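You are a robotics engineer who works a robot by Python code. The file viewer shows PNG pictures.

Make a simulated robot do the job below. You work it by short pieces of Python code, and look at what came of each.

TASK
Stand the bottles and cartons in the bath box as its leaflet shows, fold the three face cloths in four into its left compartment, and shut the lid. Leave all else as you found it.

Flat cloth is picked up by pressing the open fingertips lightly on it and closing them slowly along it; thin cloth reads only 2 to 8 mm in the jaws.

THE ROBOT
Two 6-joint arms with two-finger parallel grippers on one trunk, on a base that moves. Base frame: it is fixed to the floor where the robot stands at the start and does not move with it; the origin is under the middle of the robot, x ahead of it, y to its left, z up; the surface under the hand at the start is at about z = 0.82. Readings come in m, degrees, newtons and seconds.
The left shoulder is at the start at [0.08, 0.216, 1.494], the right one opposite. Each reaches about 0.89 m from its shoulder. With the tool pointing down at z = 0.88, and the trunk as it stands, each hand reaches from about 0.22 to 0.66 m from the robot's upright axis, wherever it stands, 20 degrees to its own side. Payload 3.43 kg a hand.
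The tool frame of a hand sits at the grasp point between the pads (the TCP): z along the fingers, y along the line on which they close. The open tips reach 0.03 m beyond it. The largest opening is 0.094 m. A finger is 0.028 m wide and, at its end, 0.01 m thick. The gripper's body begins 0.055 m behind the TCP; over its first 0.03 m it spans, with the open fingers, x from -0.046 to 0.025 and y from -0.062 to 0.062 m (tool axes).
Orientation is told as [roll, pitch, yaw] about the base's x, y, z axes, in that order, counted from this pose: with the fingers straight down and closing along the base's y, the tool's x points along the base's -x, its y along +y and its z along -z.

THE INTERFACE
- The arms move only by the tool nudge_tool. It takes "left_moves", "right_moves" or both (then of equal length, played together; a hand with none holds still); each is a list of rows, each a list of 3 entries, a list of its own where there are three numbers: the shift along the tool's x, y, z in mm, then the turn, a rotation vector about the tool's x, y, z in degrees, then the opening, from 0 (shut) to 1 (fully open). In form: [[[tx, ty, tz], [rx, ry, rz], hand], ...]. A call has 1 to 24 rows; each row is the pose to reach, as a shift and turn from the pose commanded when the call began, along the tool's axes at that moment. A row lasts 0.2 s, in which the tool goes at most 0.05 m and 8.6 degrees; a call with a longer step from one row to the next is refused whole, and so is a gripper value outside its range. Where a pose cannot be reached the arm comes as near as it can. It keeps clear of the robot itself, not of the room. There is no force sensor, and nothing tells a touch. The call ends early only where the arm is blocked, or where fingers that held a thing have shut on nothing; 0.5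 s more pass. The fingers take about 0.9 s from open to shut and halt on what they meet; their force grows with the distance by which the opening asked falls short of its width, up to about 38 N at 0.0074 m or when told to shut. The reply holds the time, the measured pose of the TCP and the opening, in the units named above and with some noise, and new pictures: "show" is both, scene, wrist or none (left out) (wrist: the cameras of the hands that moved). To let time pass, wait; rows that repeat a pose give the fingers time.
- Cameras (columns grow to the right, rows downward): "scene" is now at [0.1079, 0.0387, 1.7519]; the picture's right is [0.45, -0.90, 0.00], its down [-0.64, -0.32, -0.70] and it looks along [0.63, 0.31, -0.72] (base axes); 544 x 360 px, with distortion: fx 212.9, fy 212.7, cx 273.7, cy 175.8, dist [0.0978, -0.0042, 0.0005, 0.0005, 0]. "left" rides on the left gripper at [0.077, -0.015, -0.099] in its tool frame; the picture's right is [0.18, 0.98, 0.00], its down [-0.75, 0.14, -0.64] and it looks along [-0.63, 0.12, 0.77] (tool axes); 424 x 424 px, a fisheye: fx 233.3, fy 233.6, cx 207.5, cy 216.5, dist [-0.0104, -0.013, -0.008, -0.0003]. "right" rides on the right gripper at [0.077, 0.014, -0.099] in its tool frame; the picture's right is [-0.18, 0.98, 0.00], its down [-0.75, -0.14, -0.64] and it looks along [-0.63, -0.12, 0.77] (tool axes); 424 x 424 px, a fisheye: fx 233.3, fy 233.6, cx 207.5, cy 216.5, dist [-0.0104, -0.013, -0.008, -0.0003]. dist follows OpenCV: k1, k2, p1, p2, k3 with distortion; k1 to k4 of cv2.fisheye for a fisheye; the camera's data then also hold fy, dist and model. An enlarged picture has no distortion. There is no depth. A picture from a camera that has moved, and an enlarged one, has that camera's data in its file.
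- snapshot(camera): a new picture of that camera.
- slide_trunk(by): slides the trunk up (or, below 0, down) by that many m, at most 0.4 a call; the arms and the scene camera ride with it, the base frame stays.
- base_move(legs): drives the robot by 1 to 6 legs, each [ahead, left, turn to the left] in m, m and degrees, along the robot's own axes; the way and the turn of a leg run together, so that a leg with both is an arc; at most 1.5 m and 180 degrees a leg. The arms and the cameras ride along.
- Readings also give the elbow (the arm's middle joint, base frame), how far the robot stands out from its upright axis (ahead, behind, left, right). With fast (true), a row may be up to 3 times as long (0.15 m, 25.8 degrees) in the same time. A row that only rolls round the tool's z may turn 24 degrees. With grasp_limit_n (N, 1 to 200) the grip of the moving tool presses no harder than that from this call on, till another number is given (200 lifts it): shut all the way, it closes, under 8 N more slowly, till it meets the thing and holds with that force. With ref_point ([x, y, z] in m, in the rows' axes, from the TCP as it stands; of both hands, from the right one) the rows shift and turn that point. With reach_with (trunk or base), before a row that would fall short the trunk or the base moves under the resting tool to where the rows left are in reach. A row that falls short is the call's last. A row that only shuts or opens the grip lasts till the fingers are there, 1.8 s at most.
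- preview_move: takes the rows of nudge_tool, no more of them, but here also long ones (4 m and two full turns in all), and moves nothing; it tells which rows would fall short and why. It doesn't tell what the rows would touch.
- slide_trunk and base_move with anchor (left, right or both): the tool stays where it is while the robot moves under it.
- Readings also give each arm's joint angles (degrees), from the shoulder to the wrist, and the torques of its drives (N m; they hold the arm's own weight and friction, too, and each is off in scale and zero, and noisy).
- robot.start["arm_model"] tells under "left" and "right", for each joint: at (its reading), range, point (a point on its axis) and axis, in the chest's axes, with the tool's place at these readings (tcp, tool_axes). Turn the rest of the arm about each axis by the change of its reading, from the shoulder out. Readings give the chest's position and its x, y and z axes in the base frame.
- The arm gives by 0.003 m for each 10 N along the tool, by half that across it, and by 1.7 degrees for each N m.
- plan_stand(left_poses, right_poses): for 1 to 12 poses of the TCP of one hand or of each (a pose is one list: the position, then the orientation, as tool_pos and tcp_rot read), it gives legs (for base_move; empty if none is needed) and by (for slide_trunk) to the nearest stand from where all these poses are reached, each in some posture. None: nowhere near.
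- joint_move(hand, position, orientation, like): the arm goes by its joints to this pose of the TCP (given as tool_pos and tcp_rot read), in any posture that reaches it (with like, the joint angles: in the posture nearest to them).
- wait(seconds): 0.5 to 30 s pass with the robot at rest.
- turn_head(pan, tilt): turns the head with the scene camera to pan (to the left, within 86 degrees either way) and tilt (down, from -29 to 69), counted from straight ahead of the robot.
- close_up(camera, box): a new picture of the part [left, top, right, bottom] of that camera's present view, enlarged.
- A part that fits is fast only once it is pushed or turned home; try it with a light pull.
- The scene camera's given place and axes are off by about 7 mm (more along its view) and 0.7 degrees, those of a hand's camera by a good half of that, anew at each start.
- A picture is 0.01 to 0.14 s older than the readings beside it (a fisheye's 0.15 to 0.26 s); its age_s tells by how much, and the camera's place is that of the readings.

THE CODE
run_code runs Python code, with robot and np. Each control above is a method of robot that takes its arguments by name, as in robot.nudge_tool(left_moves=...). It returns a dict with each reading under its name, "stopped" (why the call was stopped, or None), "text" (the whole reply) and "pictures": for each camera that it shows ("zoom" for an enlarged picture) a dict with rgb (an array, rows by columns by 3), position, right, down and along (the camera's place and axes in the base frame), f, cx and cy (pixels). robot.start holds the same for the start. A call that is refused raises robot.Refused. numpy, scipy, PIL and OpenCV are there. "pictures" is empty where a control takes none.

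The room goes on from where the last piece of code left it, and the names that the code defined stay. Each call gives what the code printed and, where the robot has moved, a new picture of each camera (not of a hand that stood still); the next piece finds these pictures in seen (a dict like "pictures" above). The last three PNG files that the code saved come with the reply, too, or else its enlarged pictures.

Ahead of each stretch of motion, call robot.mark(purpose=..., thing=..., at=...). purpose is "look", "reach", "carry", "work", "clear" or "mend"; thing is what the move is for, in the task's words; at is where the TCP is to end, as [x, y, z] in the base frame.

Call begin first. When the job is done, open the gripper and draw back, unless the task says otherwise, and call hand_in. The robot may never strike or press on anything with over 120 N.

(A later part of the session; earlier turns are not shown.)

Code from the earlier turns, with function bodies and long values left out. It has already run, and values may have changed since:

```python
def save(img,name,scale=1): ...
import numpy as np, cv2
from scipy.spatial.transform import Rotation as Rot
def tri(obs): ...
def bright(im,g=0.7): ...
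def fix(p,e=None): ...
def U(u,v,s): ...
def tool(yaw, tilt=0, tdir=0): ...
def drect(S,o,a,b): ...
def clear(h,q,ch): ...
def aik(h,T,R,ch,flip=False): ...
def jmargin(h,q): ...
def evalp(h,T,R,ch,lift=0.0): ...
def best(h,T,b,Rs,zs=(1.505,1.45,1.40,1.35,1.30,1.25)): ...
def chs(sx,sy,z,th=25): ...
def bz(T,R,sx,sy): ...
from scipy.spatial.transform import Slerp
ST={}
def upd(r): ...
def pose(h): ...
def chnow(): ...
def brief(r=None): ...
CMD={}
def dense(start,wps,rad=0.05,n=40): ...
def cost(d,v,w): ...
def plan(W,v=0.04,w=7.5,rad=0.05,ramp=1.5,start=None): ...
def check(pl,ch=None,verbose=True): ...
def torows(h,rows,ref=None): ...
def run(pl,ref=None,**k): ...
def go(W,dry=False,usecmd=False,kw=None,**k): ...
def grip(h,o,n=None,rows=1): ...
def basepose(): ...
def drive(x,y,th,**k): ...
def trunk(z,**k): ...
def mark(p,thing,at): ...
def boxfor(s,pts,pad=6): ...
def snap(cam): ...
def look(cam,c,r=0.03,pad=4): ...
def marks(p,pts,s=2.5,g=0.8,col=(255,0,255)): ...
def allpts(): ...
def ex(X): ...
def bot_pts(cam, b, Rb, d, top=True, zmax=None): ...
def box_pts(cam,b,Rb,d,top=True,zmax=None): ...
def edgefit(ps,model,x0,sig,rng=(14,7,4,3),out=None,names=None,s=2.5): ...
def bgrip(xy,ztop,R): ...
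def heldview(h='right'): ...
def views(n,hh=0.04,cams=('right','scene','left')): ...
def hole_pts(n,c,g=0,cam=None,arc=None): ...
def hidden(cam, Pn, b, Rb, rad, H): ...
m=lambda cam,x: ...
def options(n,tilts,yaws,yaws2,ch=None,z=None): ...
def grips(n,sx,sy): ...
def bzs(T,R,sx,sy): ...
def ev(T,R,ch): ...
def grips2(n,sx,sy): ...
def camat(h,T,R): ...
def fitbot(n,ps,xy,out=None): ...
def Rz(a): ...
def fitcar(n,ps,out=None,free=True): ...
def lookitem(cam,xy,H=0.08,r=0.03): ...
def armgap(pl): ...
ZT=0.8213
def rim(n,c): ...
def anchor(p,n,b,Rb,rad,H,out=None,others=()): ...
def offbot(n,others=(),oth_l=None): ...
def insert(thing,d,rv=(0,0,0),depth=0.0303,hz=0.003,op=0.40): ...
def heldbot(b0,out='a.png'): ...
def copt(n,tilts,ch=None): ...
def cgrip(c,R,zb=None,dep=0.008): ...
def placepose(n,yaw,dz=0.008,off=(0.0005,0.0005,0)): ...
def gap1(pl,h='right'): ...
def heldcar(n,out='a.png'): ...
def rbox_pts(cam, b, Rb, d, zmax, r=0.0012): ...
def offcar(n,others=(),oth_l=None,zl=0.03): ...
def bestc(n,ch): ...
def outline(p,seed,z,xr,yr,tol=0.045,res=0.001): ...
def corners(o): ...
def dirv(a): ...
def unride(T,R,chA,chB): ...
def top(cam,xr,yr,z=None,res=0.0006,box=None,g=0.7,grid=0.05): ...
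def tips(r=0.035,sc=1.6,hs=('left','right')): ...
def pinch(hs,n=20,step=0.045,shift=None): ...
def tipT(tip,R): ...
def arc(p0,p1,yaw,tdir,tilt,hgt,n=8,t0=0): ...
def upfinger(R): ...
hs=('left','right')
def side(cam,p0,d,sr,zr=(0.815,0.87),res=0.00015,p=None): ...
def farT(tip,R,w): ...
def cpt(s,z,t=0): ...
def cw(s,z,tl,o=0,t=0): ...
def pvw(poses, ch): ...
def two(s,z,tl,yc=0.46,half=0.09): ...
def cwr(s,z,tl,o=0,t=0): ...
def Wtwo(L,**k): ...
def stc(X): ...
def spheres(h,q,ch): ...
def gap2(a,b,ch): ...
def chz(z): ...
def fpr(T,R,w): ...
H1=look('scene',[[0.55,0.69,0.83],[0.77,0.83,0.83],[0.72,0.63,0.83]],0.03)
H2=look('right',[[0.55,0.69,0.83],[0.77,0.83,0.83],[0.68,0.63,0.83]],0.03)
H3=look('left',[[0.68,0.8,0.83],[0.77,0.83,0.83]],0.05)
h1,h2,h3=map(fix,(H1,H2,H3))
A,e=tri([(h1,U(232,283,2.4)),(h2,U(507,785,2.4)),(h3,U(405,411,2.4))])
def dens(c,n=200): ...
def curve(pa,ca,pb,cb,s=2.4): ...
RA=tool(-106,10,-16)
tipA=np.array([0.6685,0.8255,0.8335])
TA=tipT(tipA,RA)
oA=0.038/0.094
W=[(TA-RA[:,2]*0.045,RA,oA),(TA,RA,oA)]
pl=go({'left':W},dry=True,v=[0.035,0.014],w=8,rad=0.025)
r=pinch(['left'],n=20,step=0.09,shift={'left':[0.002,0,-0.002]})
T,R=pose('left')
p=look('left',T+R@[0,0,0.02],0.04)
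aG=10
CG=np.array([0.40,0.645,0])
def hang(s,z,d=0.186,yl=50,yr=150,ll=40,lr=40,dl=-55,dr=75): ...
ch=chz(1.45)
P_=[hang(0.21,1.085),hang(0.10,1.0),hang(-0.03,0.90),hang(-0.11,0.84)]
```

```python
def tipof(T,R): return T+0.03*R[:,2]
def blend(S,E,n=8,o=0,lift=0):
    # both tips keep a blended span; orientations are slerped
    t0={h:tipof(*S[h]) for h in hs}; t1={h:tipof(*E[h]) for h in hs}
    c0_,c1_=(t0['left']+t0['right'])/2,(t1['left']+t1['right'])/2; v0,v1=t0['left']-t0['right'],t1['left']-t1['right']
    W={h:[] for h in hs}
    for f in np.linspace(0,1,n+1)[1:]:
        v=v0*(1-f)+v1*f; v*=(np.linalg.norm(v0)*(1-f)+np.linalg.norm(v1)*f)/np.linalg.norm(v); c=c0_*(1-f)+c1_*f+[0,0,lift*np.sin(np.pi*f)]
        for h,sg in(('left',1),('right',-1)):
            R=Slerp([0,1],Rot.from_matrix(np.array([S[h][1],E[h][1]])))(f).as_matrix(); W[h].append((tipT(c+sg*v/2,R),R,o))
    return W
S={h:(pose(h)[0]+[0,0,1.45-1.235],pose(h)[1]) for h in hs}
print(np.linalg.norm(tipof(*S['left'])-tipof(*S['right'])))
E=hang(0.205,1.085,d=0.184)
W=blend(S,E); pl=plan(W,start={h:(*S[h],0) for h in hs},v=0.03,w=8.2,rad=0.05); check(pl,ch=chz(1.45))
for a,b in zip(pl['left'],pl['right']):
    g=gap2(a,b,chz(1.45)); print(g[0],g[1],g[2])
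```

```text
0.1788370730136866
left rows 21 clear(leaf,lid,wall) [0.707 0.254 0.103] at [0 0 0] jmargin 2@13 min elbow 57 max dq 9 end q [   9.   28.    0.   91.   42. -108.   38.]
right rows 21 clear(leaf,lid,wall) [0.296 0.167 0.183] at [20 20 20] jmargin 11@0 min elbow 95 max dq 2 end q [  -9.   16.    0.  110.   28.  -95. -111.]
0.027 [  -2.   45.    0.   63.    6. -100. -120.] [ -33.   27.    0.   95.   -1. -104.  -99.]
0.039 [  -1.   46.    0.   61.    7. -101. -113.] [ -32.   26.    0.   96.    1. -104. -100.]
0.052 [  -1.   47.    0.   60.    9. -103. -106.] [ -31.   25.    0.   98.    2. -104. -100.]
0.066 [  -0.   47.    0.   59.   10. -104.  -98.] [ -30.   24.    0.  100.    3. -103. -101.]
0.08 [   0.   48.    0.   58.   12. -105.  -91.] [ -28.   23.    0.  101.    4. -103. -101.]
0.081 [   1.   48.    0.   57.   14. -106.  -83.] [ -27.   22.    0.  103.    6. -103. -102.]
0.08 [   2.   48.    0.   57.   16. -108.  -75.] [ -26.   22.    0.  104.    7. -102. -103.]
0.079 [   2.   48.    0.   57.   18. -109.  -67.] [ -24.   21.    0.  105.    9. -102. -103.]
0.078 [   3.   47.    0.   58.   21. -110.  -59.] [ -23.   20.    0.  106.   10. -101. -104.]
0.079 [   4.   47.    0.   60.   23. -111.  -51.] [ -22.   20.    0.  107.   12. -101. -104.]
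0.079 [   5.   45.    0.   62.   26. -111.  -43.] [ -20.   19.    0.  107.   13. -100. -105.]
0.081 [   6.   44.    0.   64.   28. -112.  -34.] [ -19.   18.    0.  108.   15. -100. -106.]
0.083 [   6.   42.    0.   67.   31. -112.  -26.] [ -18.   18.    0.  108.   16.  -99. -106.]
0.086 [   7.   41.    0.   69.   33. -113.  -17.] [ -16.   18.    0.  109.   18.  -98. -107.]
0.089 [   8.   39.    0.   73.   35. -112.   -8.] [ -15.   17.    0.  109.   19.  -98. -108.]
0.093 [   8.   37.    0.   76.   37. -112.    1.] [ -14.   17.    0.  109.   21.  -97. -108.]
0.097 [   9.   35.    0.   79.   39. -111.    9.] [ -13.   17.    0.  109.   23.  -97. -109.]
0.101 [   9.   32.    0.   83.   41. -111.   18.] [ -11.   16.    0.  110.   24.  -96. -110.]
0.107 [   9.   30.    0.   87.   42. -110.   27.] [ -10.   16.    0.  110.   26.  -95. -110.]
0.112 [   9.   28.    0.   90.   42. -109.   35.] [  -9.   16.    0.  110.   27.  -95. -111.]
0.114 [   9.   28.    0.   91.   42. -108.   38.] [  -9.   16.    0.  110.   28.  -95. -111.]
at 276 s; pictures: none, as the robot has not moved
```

```python
HK=dict(ll=38,dl=-45)
E=hang(0.205,1.085,d=0.184,**HK)
mark('work','grey face cloth',E['left'][0])
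r=trunk(1.45); assert not r['stopped'] and min(ST[h+'_gripper_width'] for h in hs)>0.002
S={h:pose(h) for h in hs}
pl=go(blend(S,E),dry=True,v=0.03,w=8.2,rad=0.05); print(armgap(pl)); assert check(pl,verbose=False)
pv=robot.preview_move(**{h+'_moves':torows(h,pl[h]) for h in hs}); print(pv['text']); assert 'short' not in pv['text']
r=run(pl); brief(r)
c=CG+dirv(aG)*0.205
p=look('scene',[c+[0,0,0.83],c+[0,0,1.09]],0.15); save(bright(p['rgb'],.7),'a.png',2.4)
```

```text
left rows 21 clear(leaf,lid,wall) [0.706 0.254 0.103] at [0 0 0] jmargin 5@12 min elbow 61 max dq 9 end q [   8.   24.    0.   97.   38. -105.   37.]
right rows 21 clear(leaf,lid,wall) [0.296 0.167 0.183] at [20 20 20] jmargin 11@0 min elbow 95 max dq 2 end q [  -9.   16.    0.  110.   28.  -95. -111.]
(np.float64(0.026), 0)
every row is in reach
t 284.8 stopped: None | chest [0.066, 0.42, 1.45] base [0.0671, 0.4227, 20.1]
  left [0.573, 0.7839, 1.1102] [-38.3, 3.8, 48.6] w 0.0036 q [8.3, 24.6, 0.0, 97.0, 38.5, -105.6, 37.6] tq [1.58, 16.59, 0.21, 7.25, 0.07, 0.58, 0.15]
  right [0.6122, 0.5718, 1.1082] [-39.5, -9.3, 153.7] w 0.0064 q [-8.7, 15.6, 0.0, 109.8, 27.9, -94.3, -111.6] tq [1.87, 13.85, -0.04, 7.32, -0.04, 0.64, -0.02]
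at 286 s; pictures: scene, right, left, a.png
```

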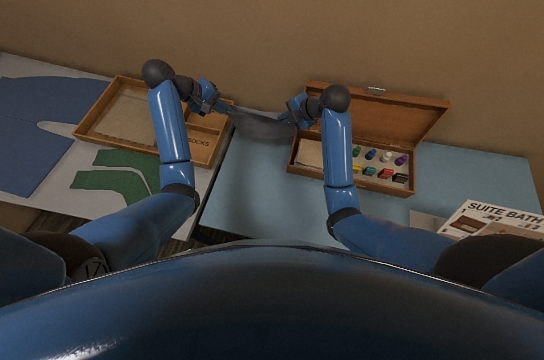

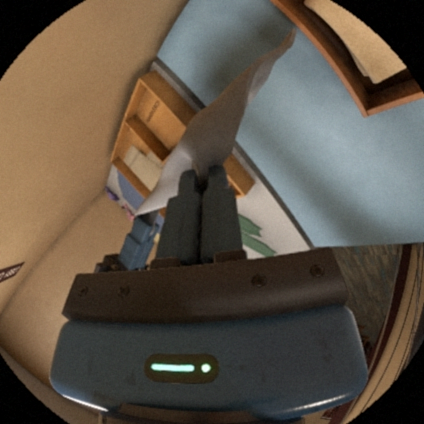

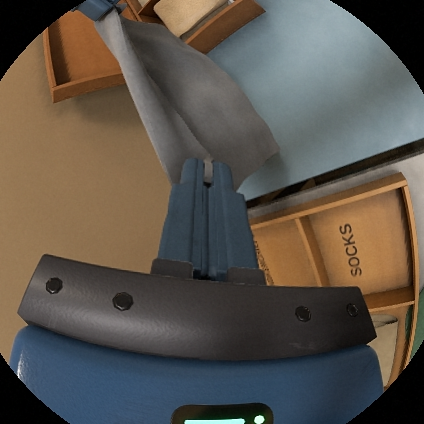

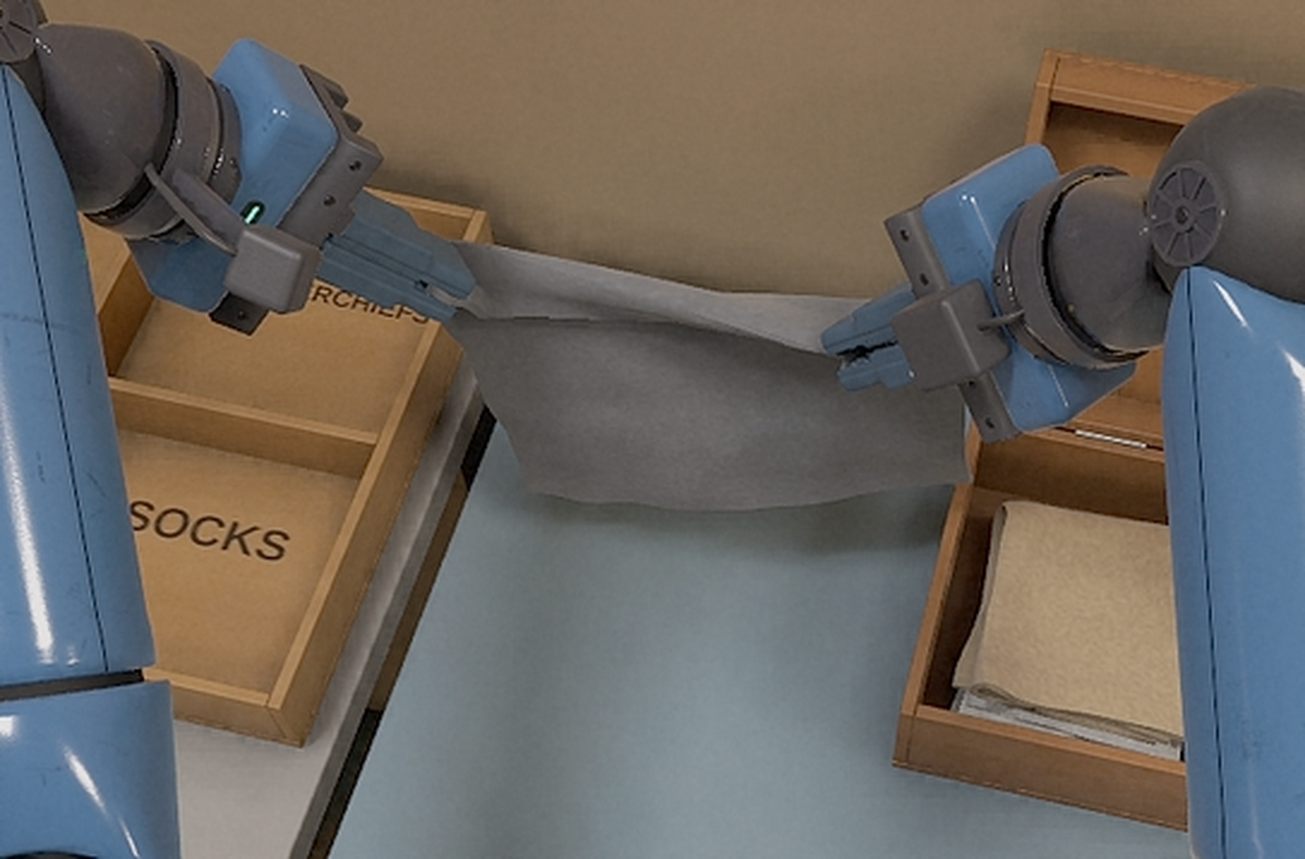

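```python
J1=p; J2=look('right',[c+[0,-0.13,0.84],c+[0,0.13,0.84]],0.06); J3=look('left',[c+[0,-0.13,0.84],c+[0,0.13,0.84]],0.06)
save(bright(J2['rgb'],.7),'b.png',2); save(bright(J3['rgb'],.7),'c.png',2)
```

```text
at 286 s; pictures: b.png, c.png
```

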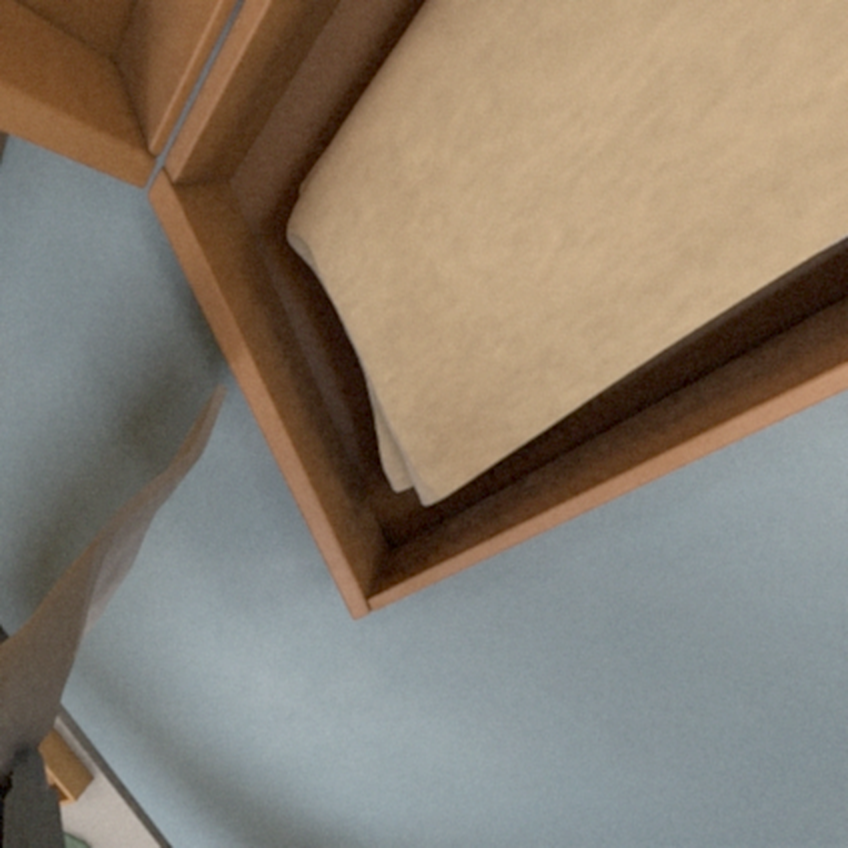

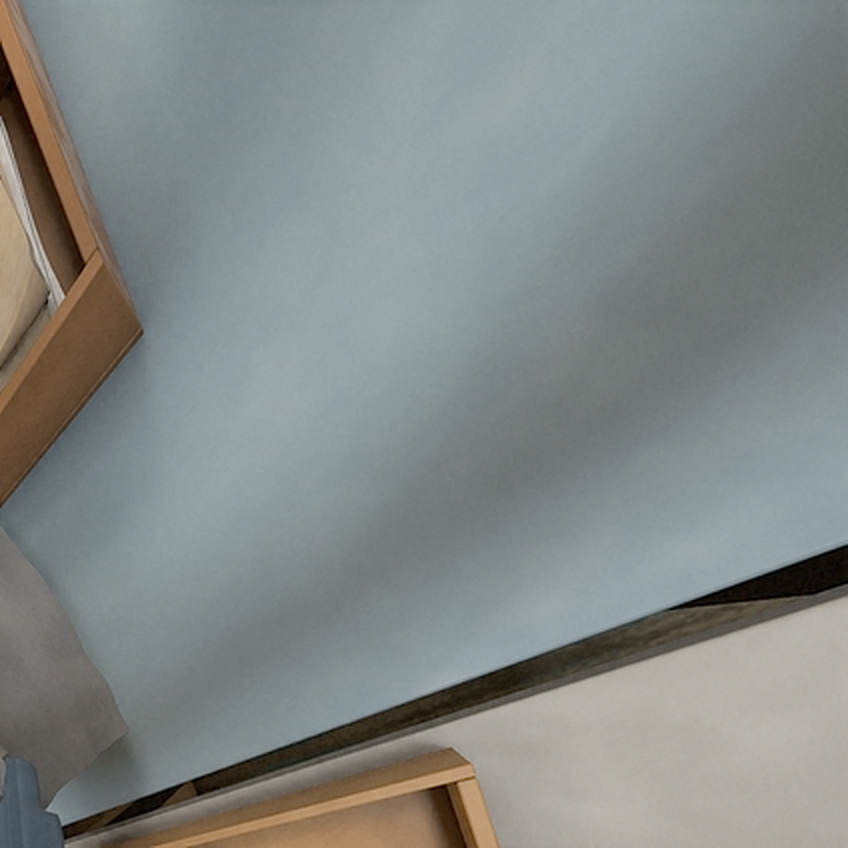

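```python
j1,j2,j3=map(fix,(J1,J2,J3))
print('right',tri([(j1,U(972,482,2.4)),(j2,U(224,387,2))])); print('left',tri([(j1,U(535,490,2.4)),(j3,U(128,732,2))]))
def lay(L,**k):
    return {h:[(*hang(s,z,d,**k)[h],0) for s,z,d in L] for h in hs}
CG=np.array([0.40,0.655,0]); aG=9
L=[(0.195,1.07,0.19),(0.12,1.02,0.193),(0.02,0.935,0.193),(-0.06,0.868,0.193),(-0.105,0.842,0.193)]
pl=go(lay(L,**HK),dry=True,usecmd=True,v=0.025,w=8,rad=0.04); print(armgap(pl),len(pl['left']))
pv=robot.preview_move(**{h+'_moves':torows(h,pl[h],CMD[h]) for h in hs}); print(pv['text'])
```

```text
right (array([0.6784, 0.539 , 0.9302]), [0.6, 0.6])
left (array([0.6103, 0.7705, 0.8923]), [2.2, 2.2])
left rows 18 clear(leaf,lid,wall) [0.671 0.274 0.216] at [17  0  0] jmargin 10@0 min elbow 97 max dq 4 end q [ 39. -21.   0. 105.  37. -94. -10.]
right rows 18 clear(leaf,lid,wall) [0.284 0.168 0.188] at [17  0  0] jmargin 21@0 min elbow 109 max dq 7 end q [-49. -29.   0. 109.   6. -40. -84.]
(np.float64(0.114), 0) 18
left hand would fall short: row 16, 17, 18 (row 16: the arm would meet the robot's body; short by 0.017 m and 0.0 degrees; no clear posture reaches the last pose from here; it does with the base 0.0 m ahead and 0.1 to the left; it does with the tool turned by [-14.0, -3.0, -6.0] degrees about the base axes; with reach_with the robot looks for a place from which the rows are in reach)
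at 286 s; pictures: scene
```

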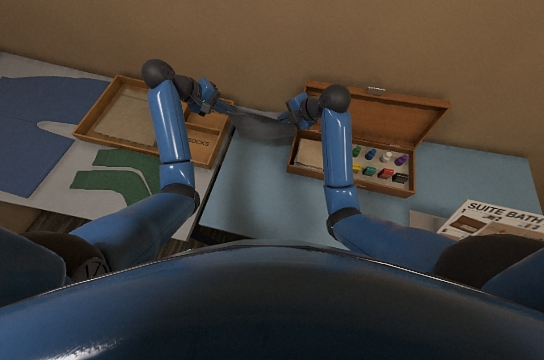

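```python
def hg(s,t,z,d,f):
    k=dict(yl=50-25*f,yr=150+25*f,ll=38,lr=40-5*f,dl=-45-35*f,dr=75+15*f)
    P=hang(s,z,d,**k); return {h:(P[h][0]+dirv(aG+90)*t,P[h][1],0) for h in hs}
CG=np.array([0.40,0.665,0]); aG=9
L=[(0.195,0.016,1.065,0.19,0),(0.155,0.016,1.005,0.194,0.1),(0.065,0.010,0.945,0.194,0.45),(-0.03,0.003,0.885,0.194,0.8),(-0.105,0,0.842,0.194,1)]
Wg={h:[hg(*l)[h] for l in L] for h in hs}
pl=go(Wg,dry=True,usecmd=True,v=0.023,w=8,rad=0.04); print(armgap(pl),len(pl['left']))
pv=robot.preview_move(**{h+'_moves':torows(h,pl[h],CMD[h]) for h in hs}); print(pv['text'])
for h in hs:
    T,R,_=pl[h][-1]; S_=spheres(h,aik(h,T,R,chnow()),chnow()); print(h,tipof(T,R).round(3),'lowest',(S_[:-10,2]-S_[:-10,3]).min().round(3))
```

```text
left rows 20 clear(leaf,lid,wall) [0.704 0.276 0.214] at [19  0  0] jmargin 4@18 min elbow 93 max dq 4 end q [  31.   -8.    0.   94.   30. -111.  -22.]
right rows 20 clear(leaf,lid,wall) [0.295 0.167 0.185] at [19  0  0] jmargin 21@0 min elbow 107 max dq 3 end q [ -41.  -24.    0.  108.   20.  -54. -122.]
(np.float64(0.103), 19) 20
every row is in reach
left [0.281 0.744 0.842] lowest 0.87
right [0.311 0.553 0.842] lowest 0.878
at 286 s; pictures: scene
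```

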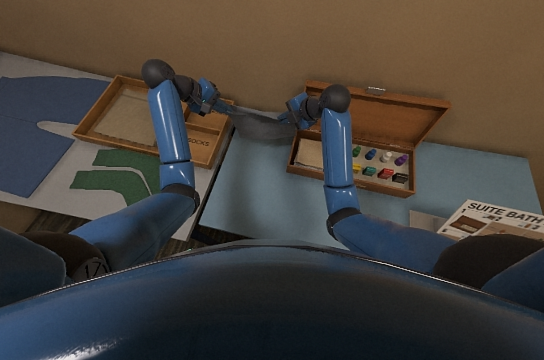

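```python
mark('work','grey face cloth',pl['left'][-1][0])
r=run(pl,ref=dict(CMD)); brief(r)
save(top('scene',(0.2,0.62),(0.46,0.86),z=0.825,res=0.0005),'a.png')
L_=[]
for h in hs:
    T,R=pose(h); p=look(h,T+R@[0,0,0.03],0.07); L_.append(np.rot90(bright(p['rgb'],.7),2))
save(np.hstack(L_),'b.png',1.6)
```

```text
t 290.6 stopped: None | chest [0.0659, 0.4202, 1.45] base [0.0671, 0.4227, 20.1]
  left [0.2776, 0.7622, 0.8678] [-37.6, 9.5, 21.6] w 0.0036 q [31.4, -7.4, 0.0, 93.7, 29.9, -111.4, -21.8] tq [-0.1, 7.67, 0.23, 6.9, 0.23, -0.28, 0.09]
  right [0.3124, 0.5367, 0.8658] [-35.2, -2.6, 175.6] w 0.0062 q [-41.0, -24.0, 0.0, 107.9, 19.8, -53.6, -121.3] tq [0.2, 1.48, 0.53, 7.46, 0.12, 0.29, -0.01]
at 291 s; pictures: scene, right, left, a.png, b.png
```

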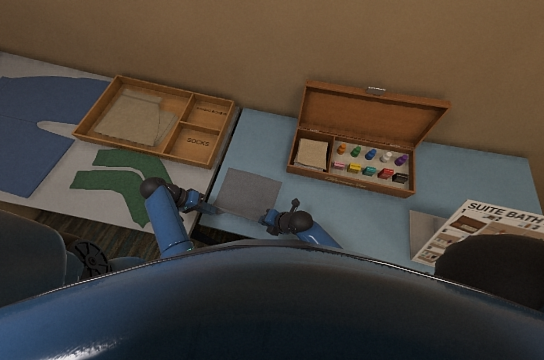

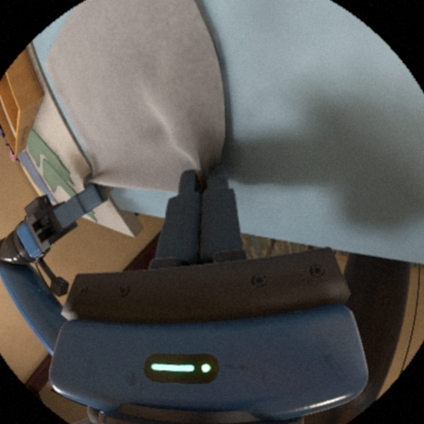

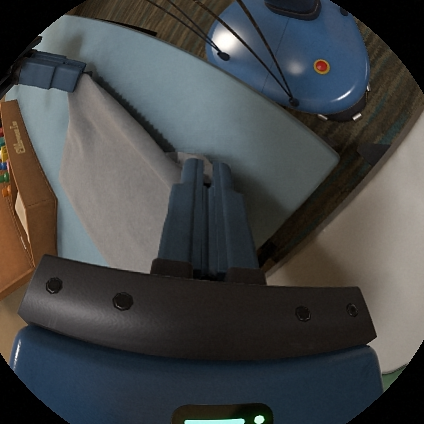

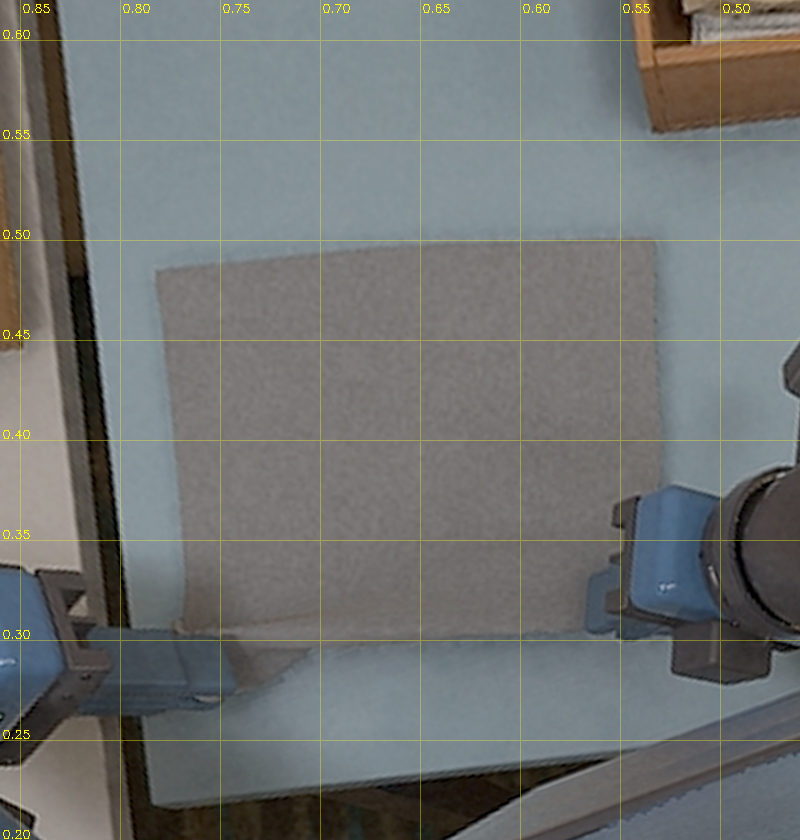

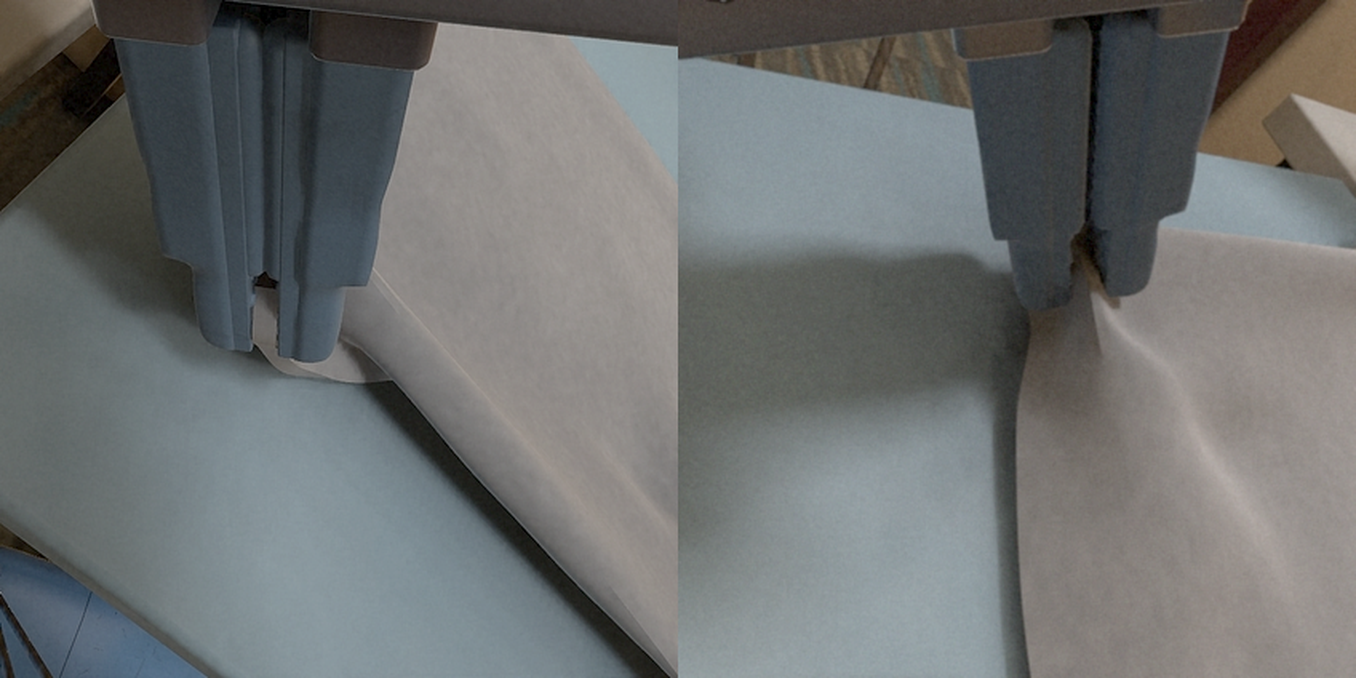

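```python
tl,tr=tipof(*pose('left')),tipof(*pose('right'))
p=look('left',[tr],0.035); save(bright(p['rgb'],.6),'a.png',2.2)
p=look('left',[tr,tl],0.03); K2=p; save(bright(p['rgb'],.6),'b.png',2.2)
p=look('scene',[tr,tl],0.04); save(bright(p['rgb'],.6),'c.png',2.4)
```

```text
at 291 s; pictures: a.png, b.png, c.png
```

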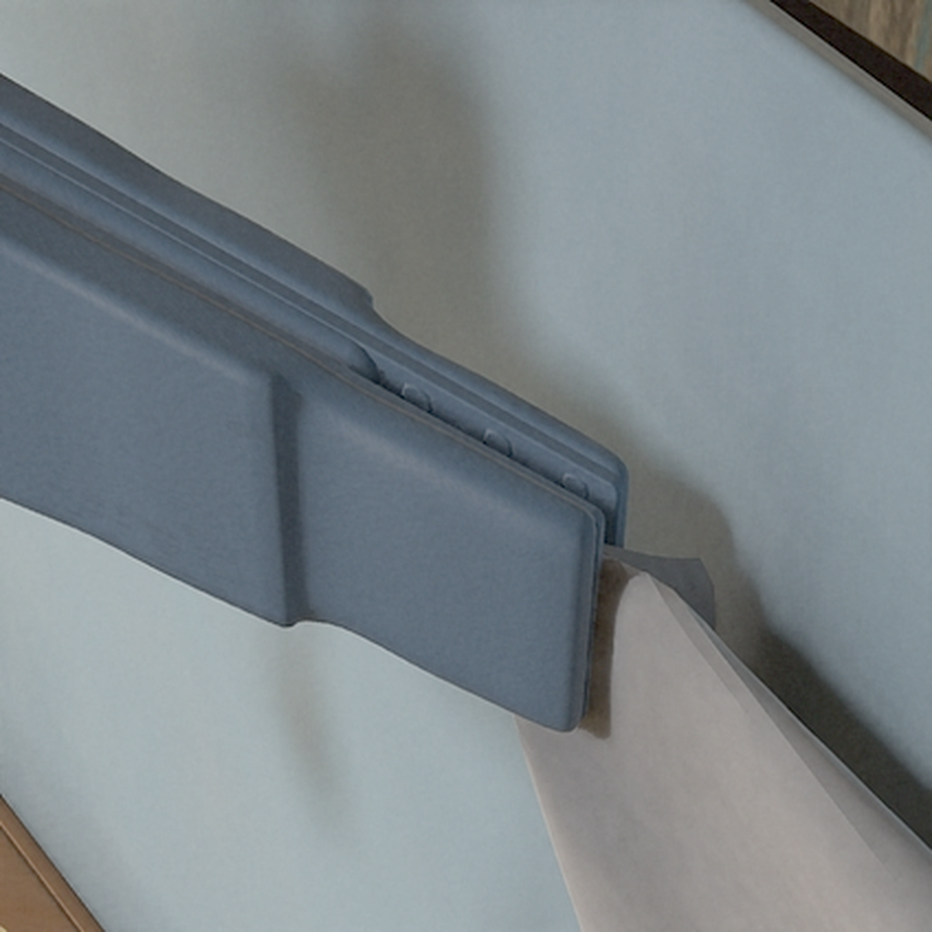

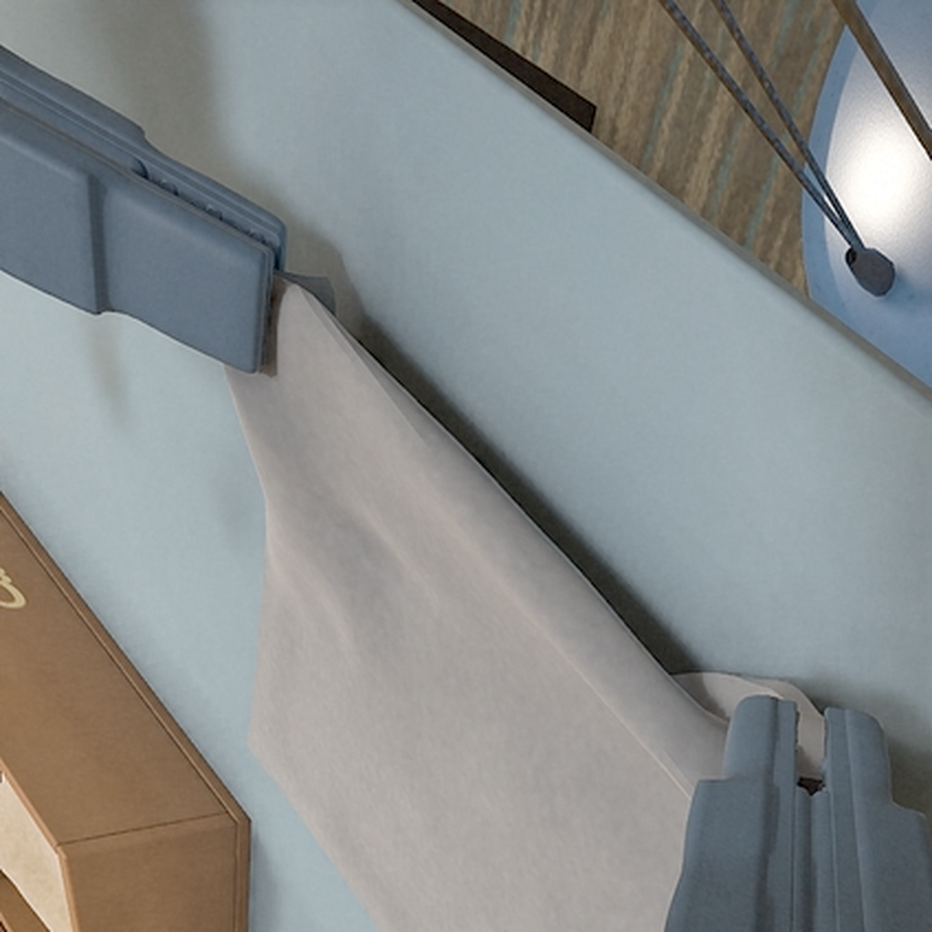

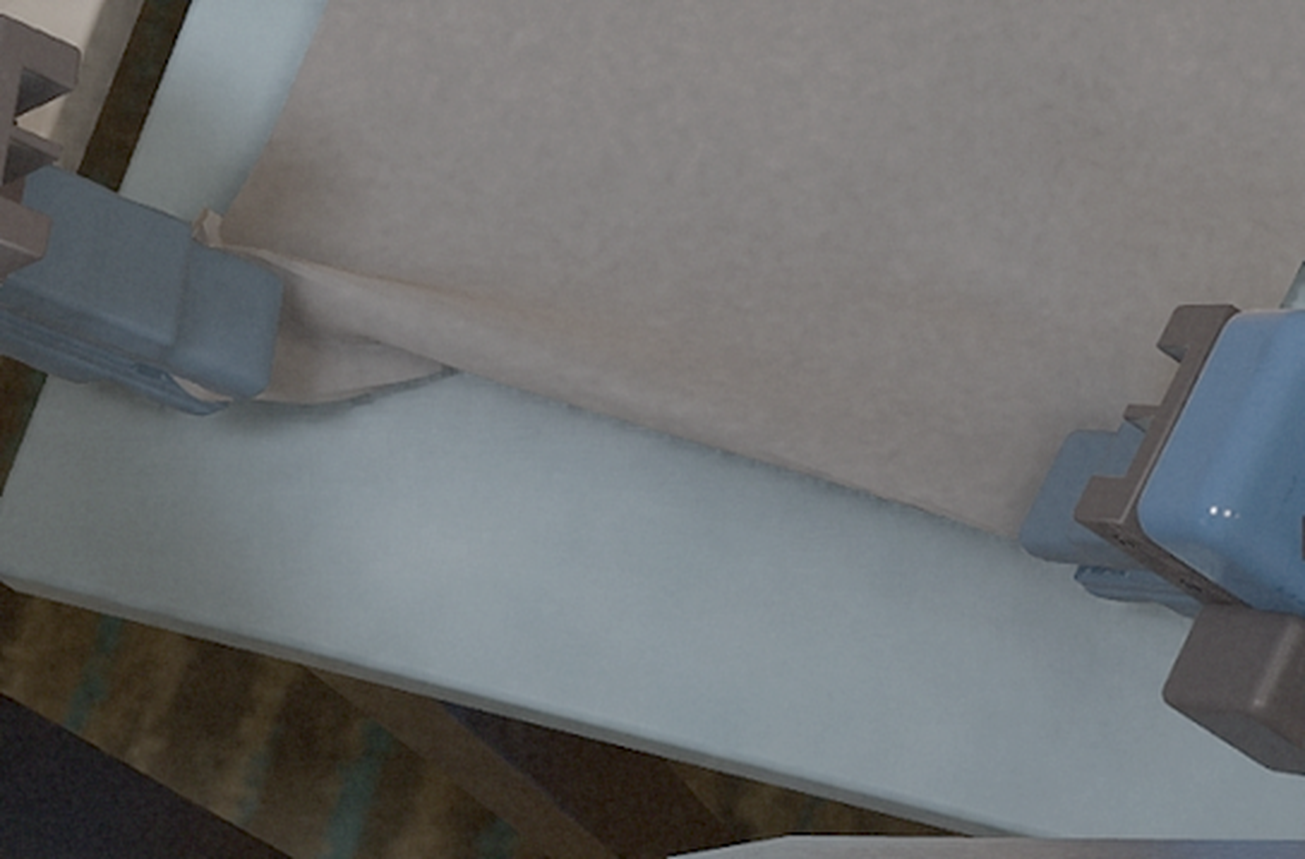

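```python
oR=0.03/0.094; ob=0.044/0.094
def rel(h,d,o): return (CMD[h][0]+np.array(d),CMD[h][1],o)
aG=3.8; far={'left':np.array([0.490,0.7455]),'right':np.array([0.501,0.566])}
PG={h:np.array([*(far[h]-0.119*dirv(aG)[:2]),ZT+0.0305]) for h in hs}; RGm={'left':tool(aG-90),'right':tool(aG+90)}
W={'left':[rel('left',[-0.004,0.006,-0.001],oR),rel('left',[-0.008,0.028,0.012],oR),rel('left',[0.0,0.035,0.045],oR),(PG['left']+[0,0,0.06],RGm['left'],ob)],
   'right':[rel('right',[-0.003,-0.006,-0.001],oR),rel('right',[-0.004,-0.028,0.012],oR),rel('right',[0.005,-0.035,0.045],oR),(PG['right']+[0,0,0.06],RGm['right'],ob)]}
pl=go(W,dry=True,usecmd=True,v=[0.004,0.012,0.02,0.04],w=8.3,rad=0.015); print(armgap(pl))
pv=robot.preview_move(**{h+'_moves':torows(h,pl[h][:24],CMD[h]) for h in hs}); print(pv['text'])
```

```text
left rows 22 clear(leaf,lid,wall) [0.654 0.362 0.402] at [21 21 18] jmargin -4@7 min elbow 93 max dq 6 end q [  -4.   -6.    0.  108.    0. -102. -102.]
right rows 22 clear(leaf,lid,wall) [0.296 0.306 0.412] at [ 0 21 21] jmargin 13@21 min elbow 102 max dq 9 end q [ -42.   -0.    0.  102.   -0. -102.  -32.]
(np.float64(0.016), 21)
left hand would fall short: row 6, 7, 8, 9, 10, 11, 12, 13, 14 (row 6: joint 5 at its end (1 is at the shoulder); short by 0.016 m and 0.0 degrees; another posture of the arm reaches the last pose; with reach_with the robot looks for a place from which the rows are in reach)
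at 291 s; pictures: scene
```

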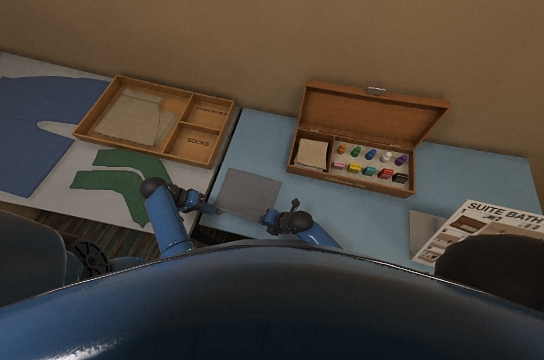

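```python
tl=tipof(*CMD['left'])
def lw(d,R,o): return (tipT(tl+np.array(d),R),R,o)
W['left']=[lw([-0.004,0.006,-0.001],tool(25,36,-78),oR),lw([-0.008,0.028,0.012],tool(22,28,-72),oR),lw([0,0.035,0.045],tool(12,20,-60),oR),(PG['left']+[0,0,0.06],RGm['left'],ob)]
pl=go(W,dry=True,usecmd=True,v=[0.004,0.012,0.02,0.04],w=8.3,rad=0.015); print(armgap(pl)); assert check(pl,verbose=False)
pv=robot.preview_move(**{h+'_moves':torows(h,pl[h][:24],CMD[h]) for h in hs}); print(pv['text']); assert 'short' not in pv['text']
mark('clear','grey face cloth',W['left'][-1][0])
r=run(pl,ref=dict(CMD)); brief(r)
a=top('left',(0.22,0.54),(0.49,0.82),z=0.826,res=0.0005,box='raw'); b=top('right',(0.22,0.54),(0.49,0.82),z=0.826,res=0.0005,box='raw')
save(np.hstack([a,b]),'b.png'); save(top('scene',(0.2,0.56),(0.46,0.86),z=0.826,res=0.0005),'a.png')
```

```text
left rows 20 clear(leaf,lid,wall) [0.654 0.362 0.403] at [19 19 19] jmargin 5@0 min elbow 94 max dq 6 end q [  -4.   -6.    0.  108.    0. -102. -102.]
right rows 20 clear(leaf,lid,wall) [0.296 0.306 0.412] at [ 0 19 19] jmargin 13@19 min elbow 102 max dq 11 end q [ -42.   -0.    0.  102.   -0. -102.  -32.]
(np.float64(0.016), 19)
every row is in reach
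t 295.2 stopped: None | chest [0.0658, 0.4199, 1.45] base [0.0671, 0.4227, 20.1]
  left [0.3712, 0.7375, 0.9143] [-0.3, -0.4, -86.3] w 0.042 q [-3.8, -5.8, 0.0, 108.5, 0.3, -103.1, -102.5] tq [-0.04, 6.79, 0.35, 7.22, 0.08, -0.02, 0.08]
  right [0.3828, 0.5586, 0.9112] [-0.5, -0.4, 93.9] w 0.0437 q [-41.9, -0.3, 0.0, 102.1, -0.2, -101.3, -31.9] tq [-0.34, 9.75, 0.61, 7.97, 0.05, 0.23, 0.0]
at 295 s; pictures: scene, right, left, b.png, a.png
```

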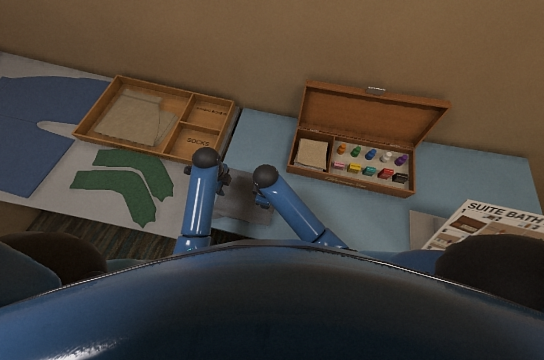

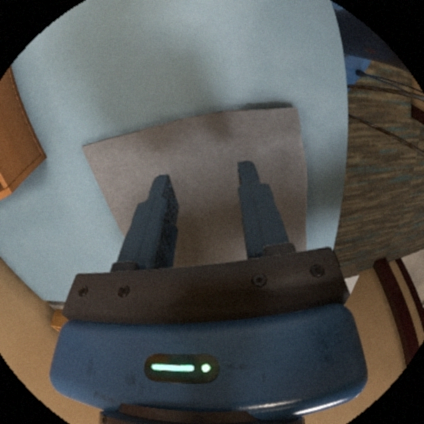

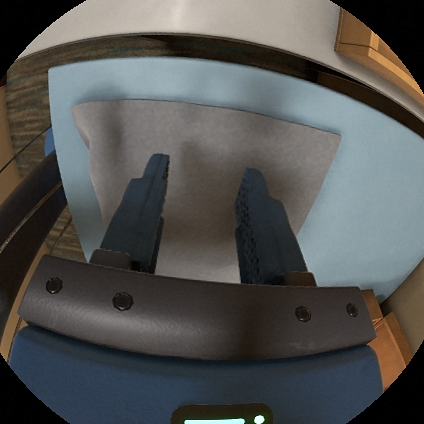

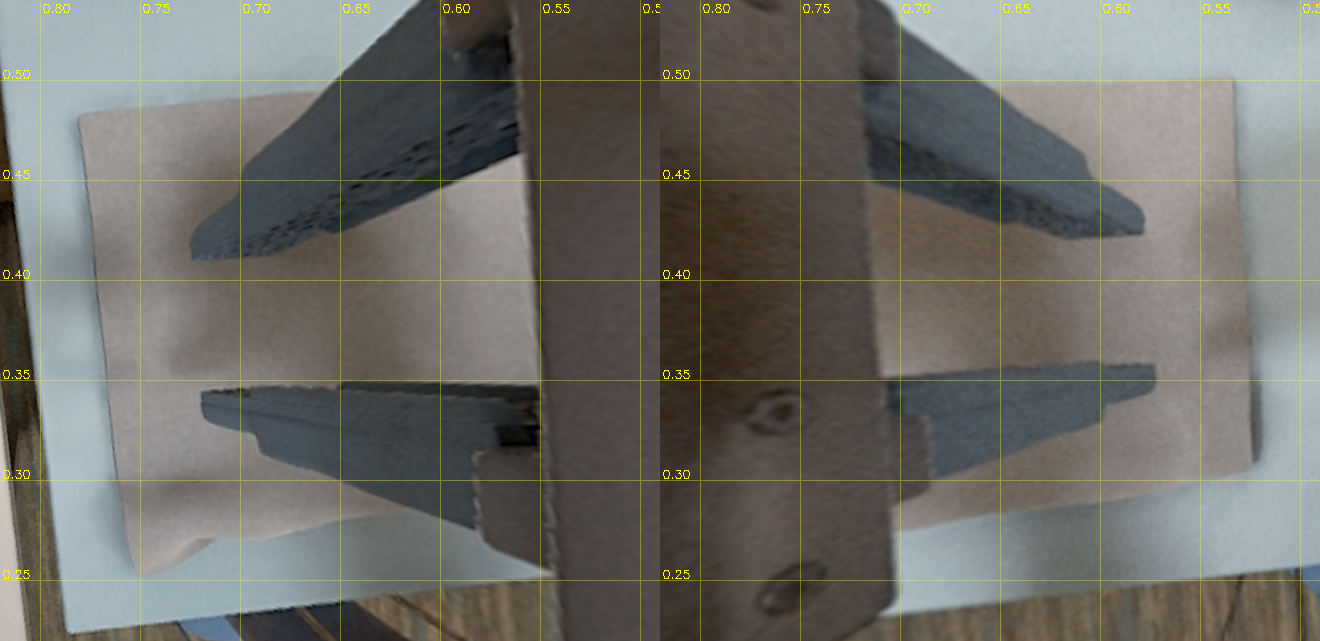

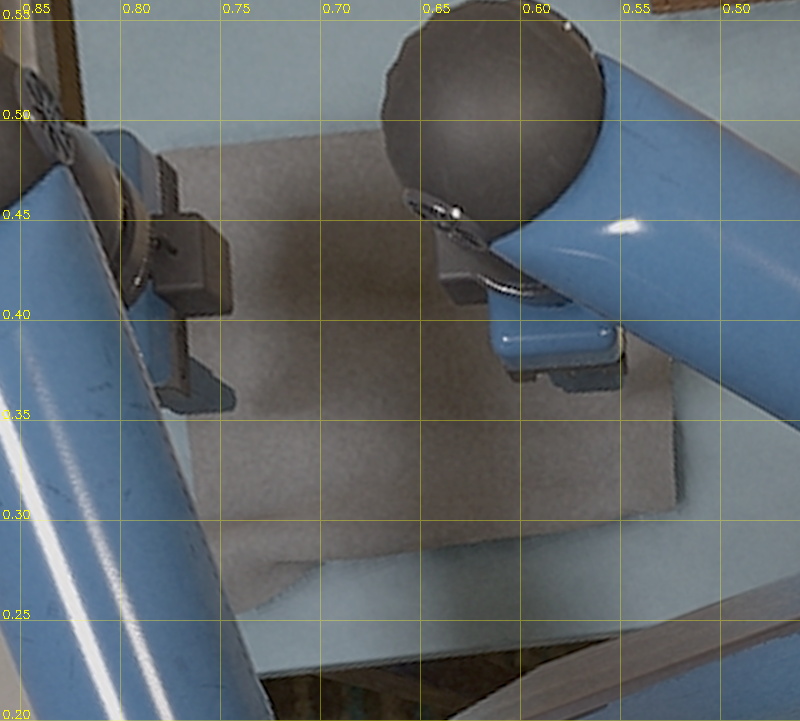

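```python
p=look('right',[[0.30,0.53,0.825],[0.40,0.53,0.825]],0.02); K3=p
save(np.rot90(marks(p,[[x,0.515,ZT] for x in np.arange(0.30,0.41,0.01)],2.2,g=0.55),2),'a.png')
p=look('left',[[0.25,0.76,0.825],[0.36,0.77,0.825]],0.03)
save(np.rot90(marks(p,[[x,0.785,ZT] for x in np.arange(0.25,0.37,0.01)],2.2,g=0.55),2),'b.png')
p=look('scene',[[0.30,0.53,0.825],[0.38,0.53,0.825]],0.03); save(marks(p,[[x,0.515,ZT] for x in np.arange(0.30,0.41,0.01)],2.2,g=0.55),'c.png')
```

```text
at 295 s; pictures: a.png, b.png, c.png
```

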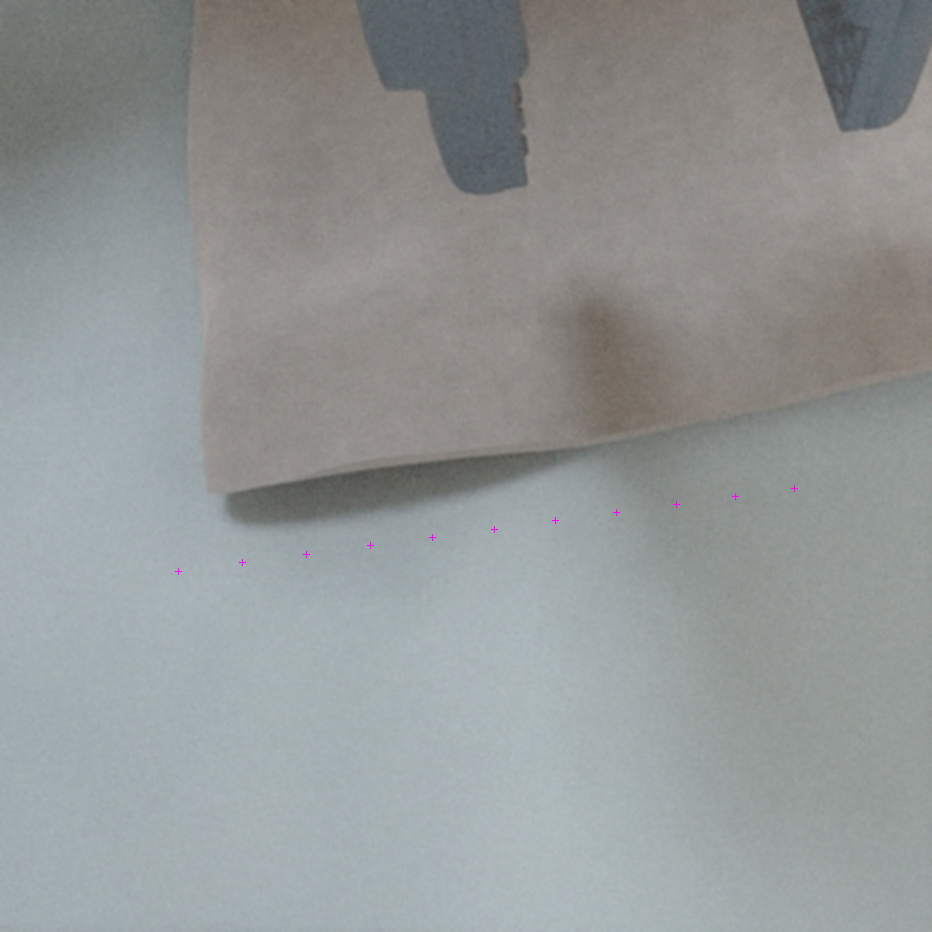

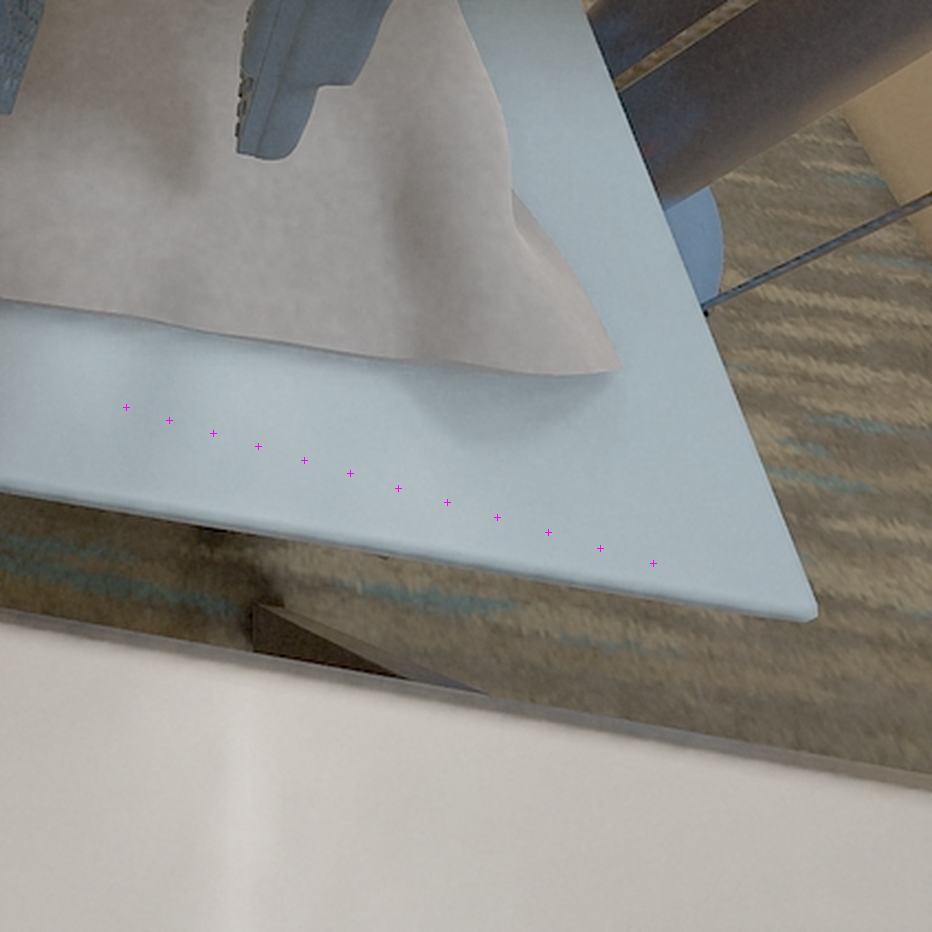

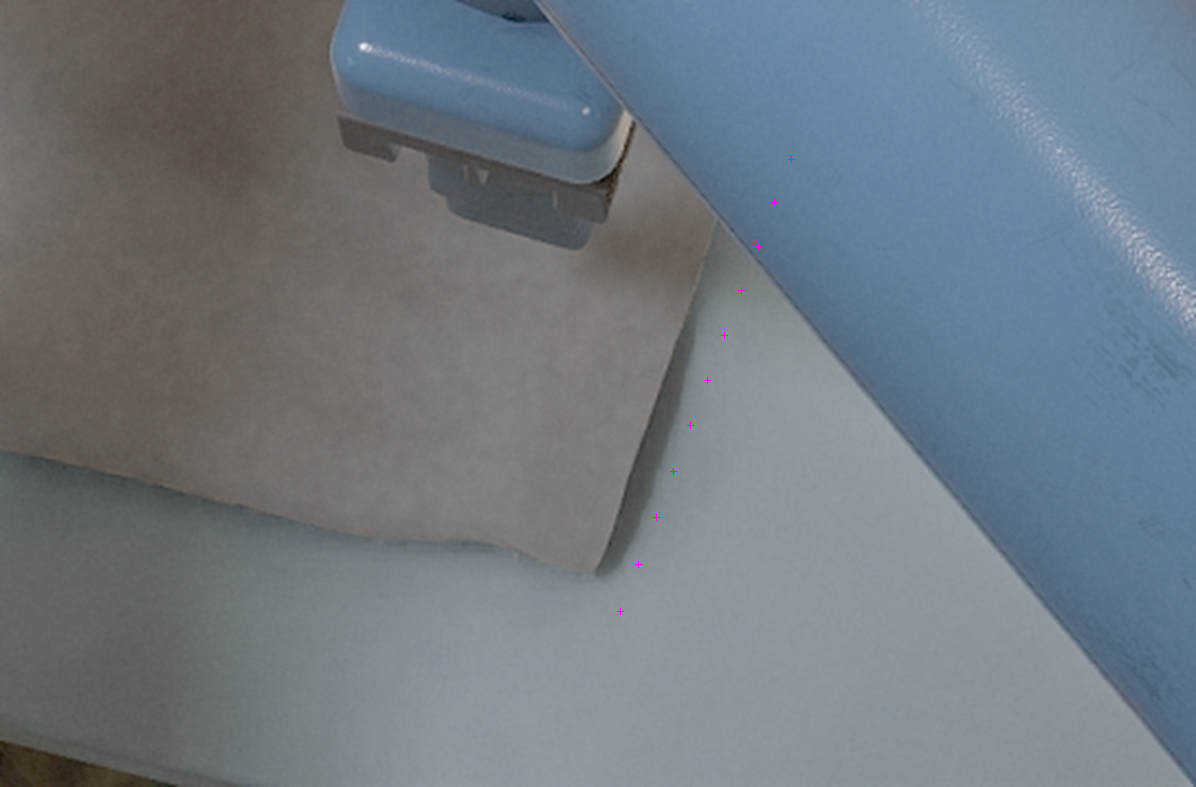

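```python
aG=4.2; ob=0.032/0.094
PG={'left':np.array([0.3705,0.738,ZT+0.0308]),'right':np.array([0.3838,0.5585,ZT+0.0308])}; RGm={'left':tool(aG-90),'right':tool(aG+90)}
mark('reach','grey face cloth',PG['left'])
r=go({h:[(PG[h]+[0,0,0.01],RGm[h],ob),(PG[h],RGm[h],ob)] for h in hs},v=[0.018,0.006],rad=0.02); print([ST[h+'_tool_pos'] for h in hs],[ST[h+'_gripper_width'] for h in hs])
mark('work','grey face cloth',PG['left'])
r=pinch(hs,n=20,step=0.05); brief(r)
save(tips(0.045),'a.png')
```

```text
left rows 7 clear(leaf,lid,wall) [0.653 0.353 0.403] at [6 6 0] jmargin 13@0 min elbow 98 max dq 3 end q [  -4.   -6.    0.   98.    0.  -91. -102.]
right rows 7 clear(leaf,lid,wall) [0.32  0.304 0.41 ] at [1 6 6] jmargin 15@0 min elbow 91 max dq 3 end q [-42.   0.   0.  91.  -0. -91. -33.]
[[0.3707, 0.738, 0.8537], [0.3835, 0.5588, 0.8541]] [0.0311, 0.0314]
pinch [0.0045, 0.0042] None
t 300.7 stopped: None | chest [0.065, 0.4194, 1.45] base [0.0671, 0.4227, 20.1]
  left [0.371, 0.7381, 0.8541] [0.3, 0.3, -85.8] w 0.0045 q [-4.0, -6.2, 0.0, 98.0, -0.2, -91.6, -101.9] tq [-0.1, 4.97, 0.4, 5.93, -0.34, 0.07, 0.02]
  right [0.3837, 0.5584, 0.8545] [-0.1, -0.2, 94.0] w 0.0042 q [-41.6, 0.1, 0.0, 91.5, 0.1, -91.4, -32.4] tq [0.59, 7.19, -0.09, 5.14, -0.01, -0.12, 0.12]
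at 301 s; pictures: scene, right, left, a.png
```

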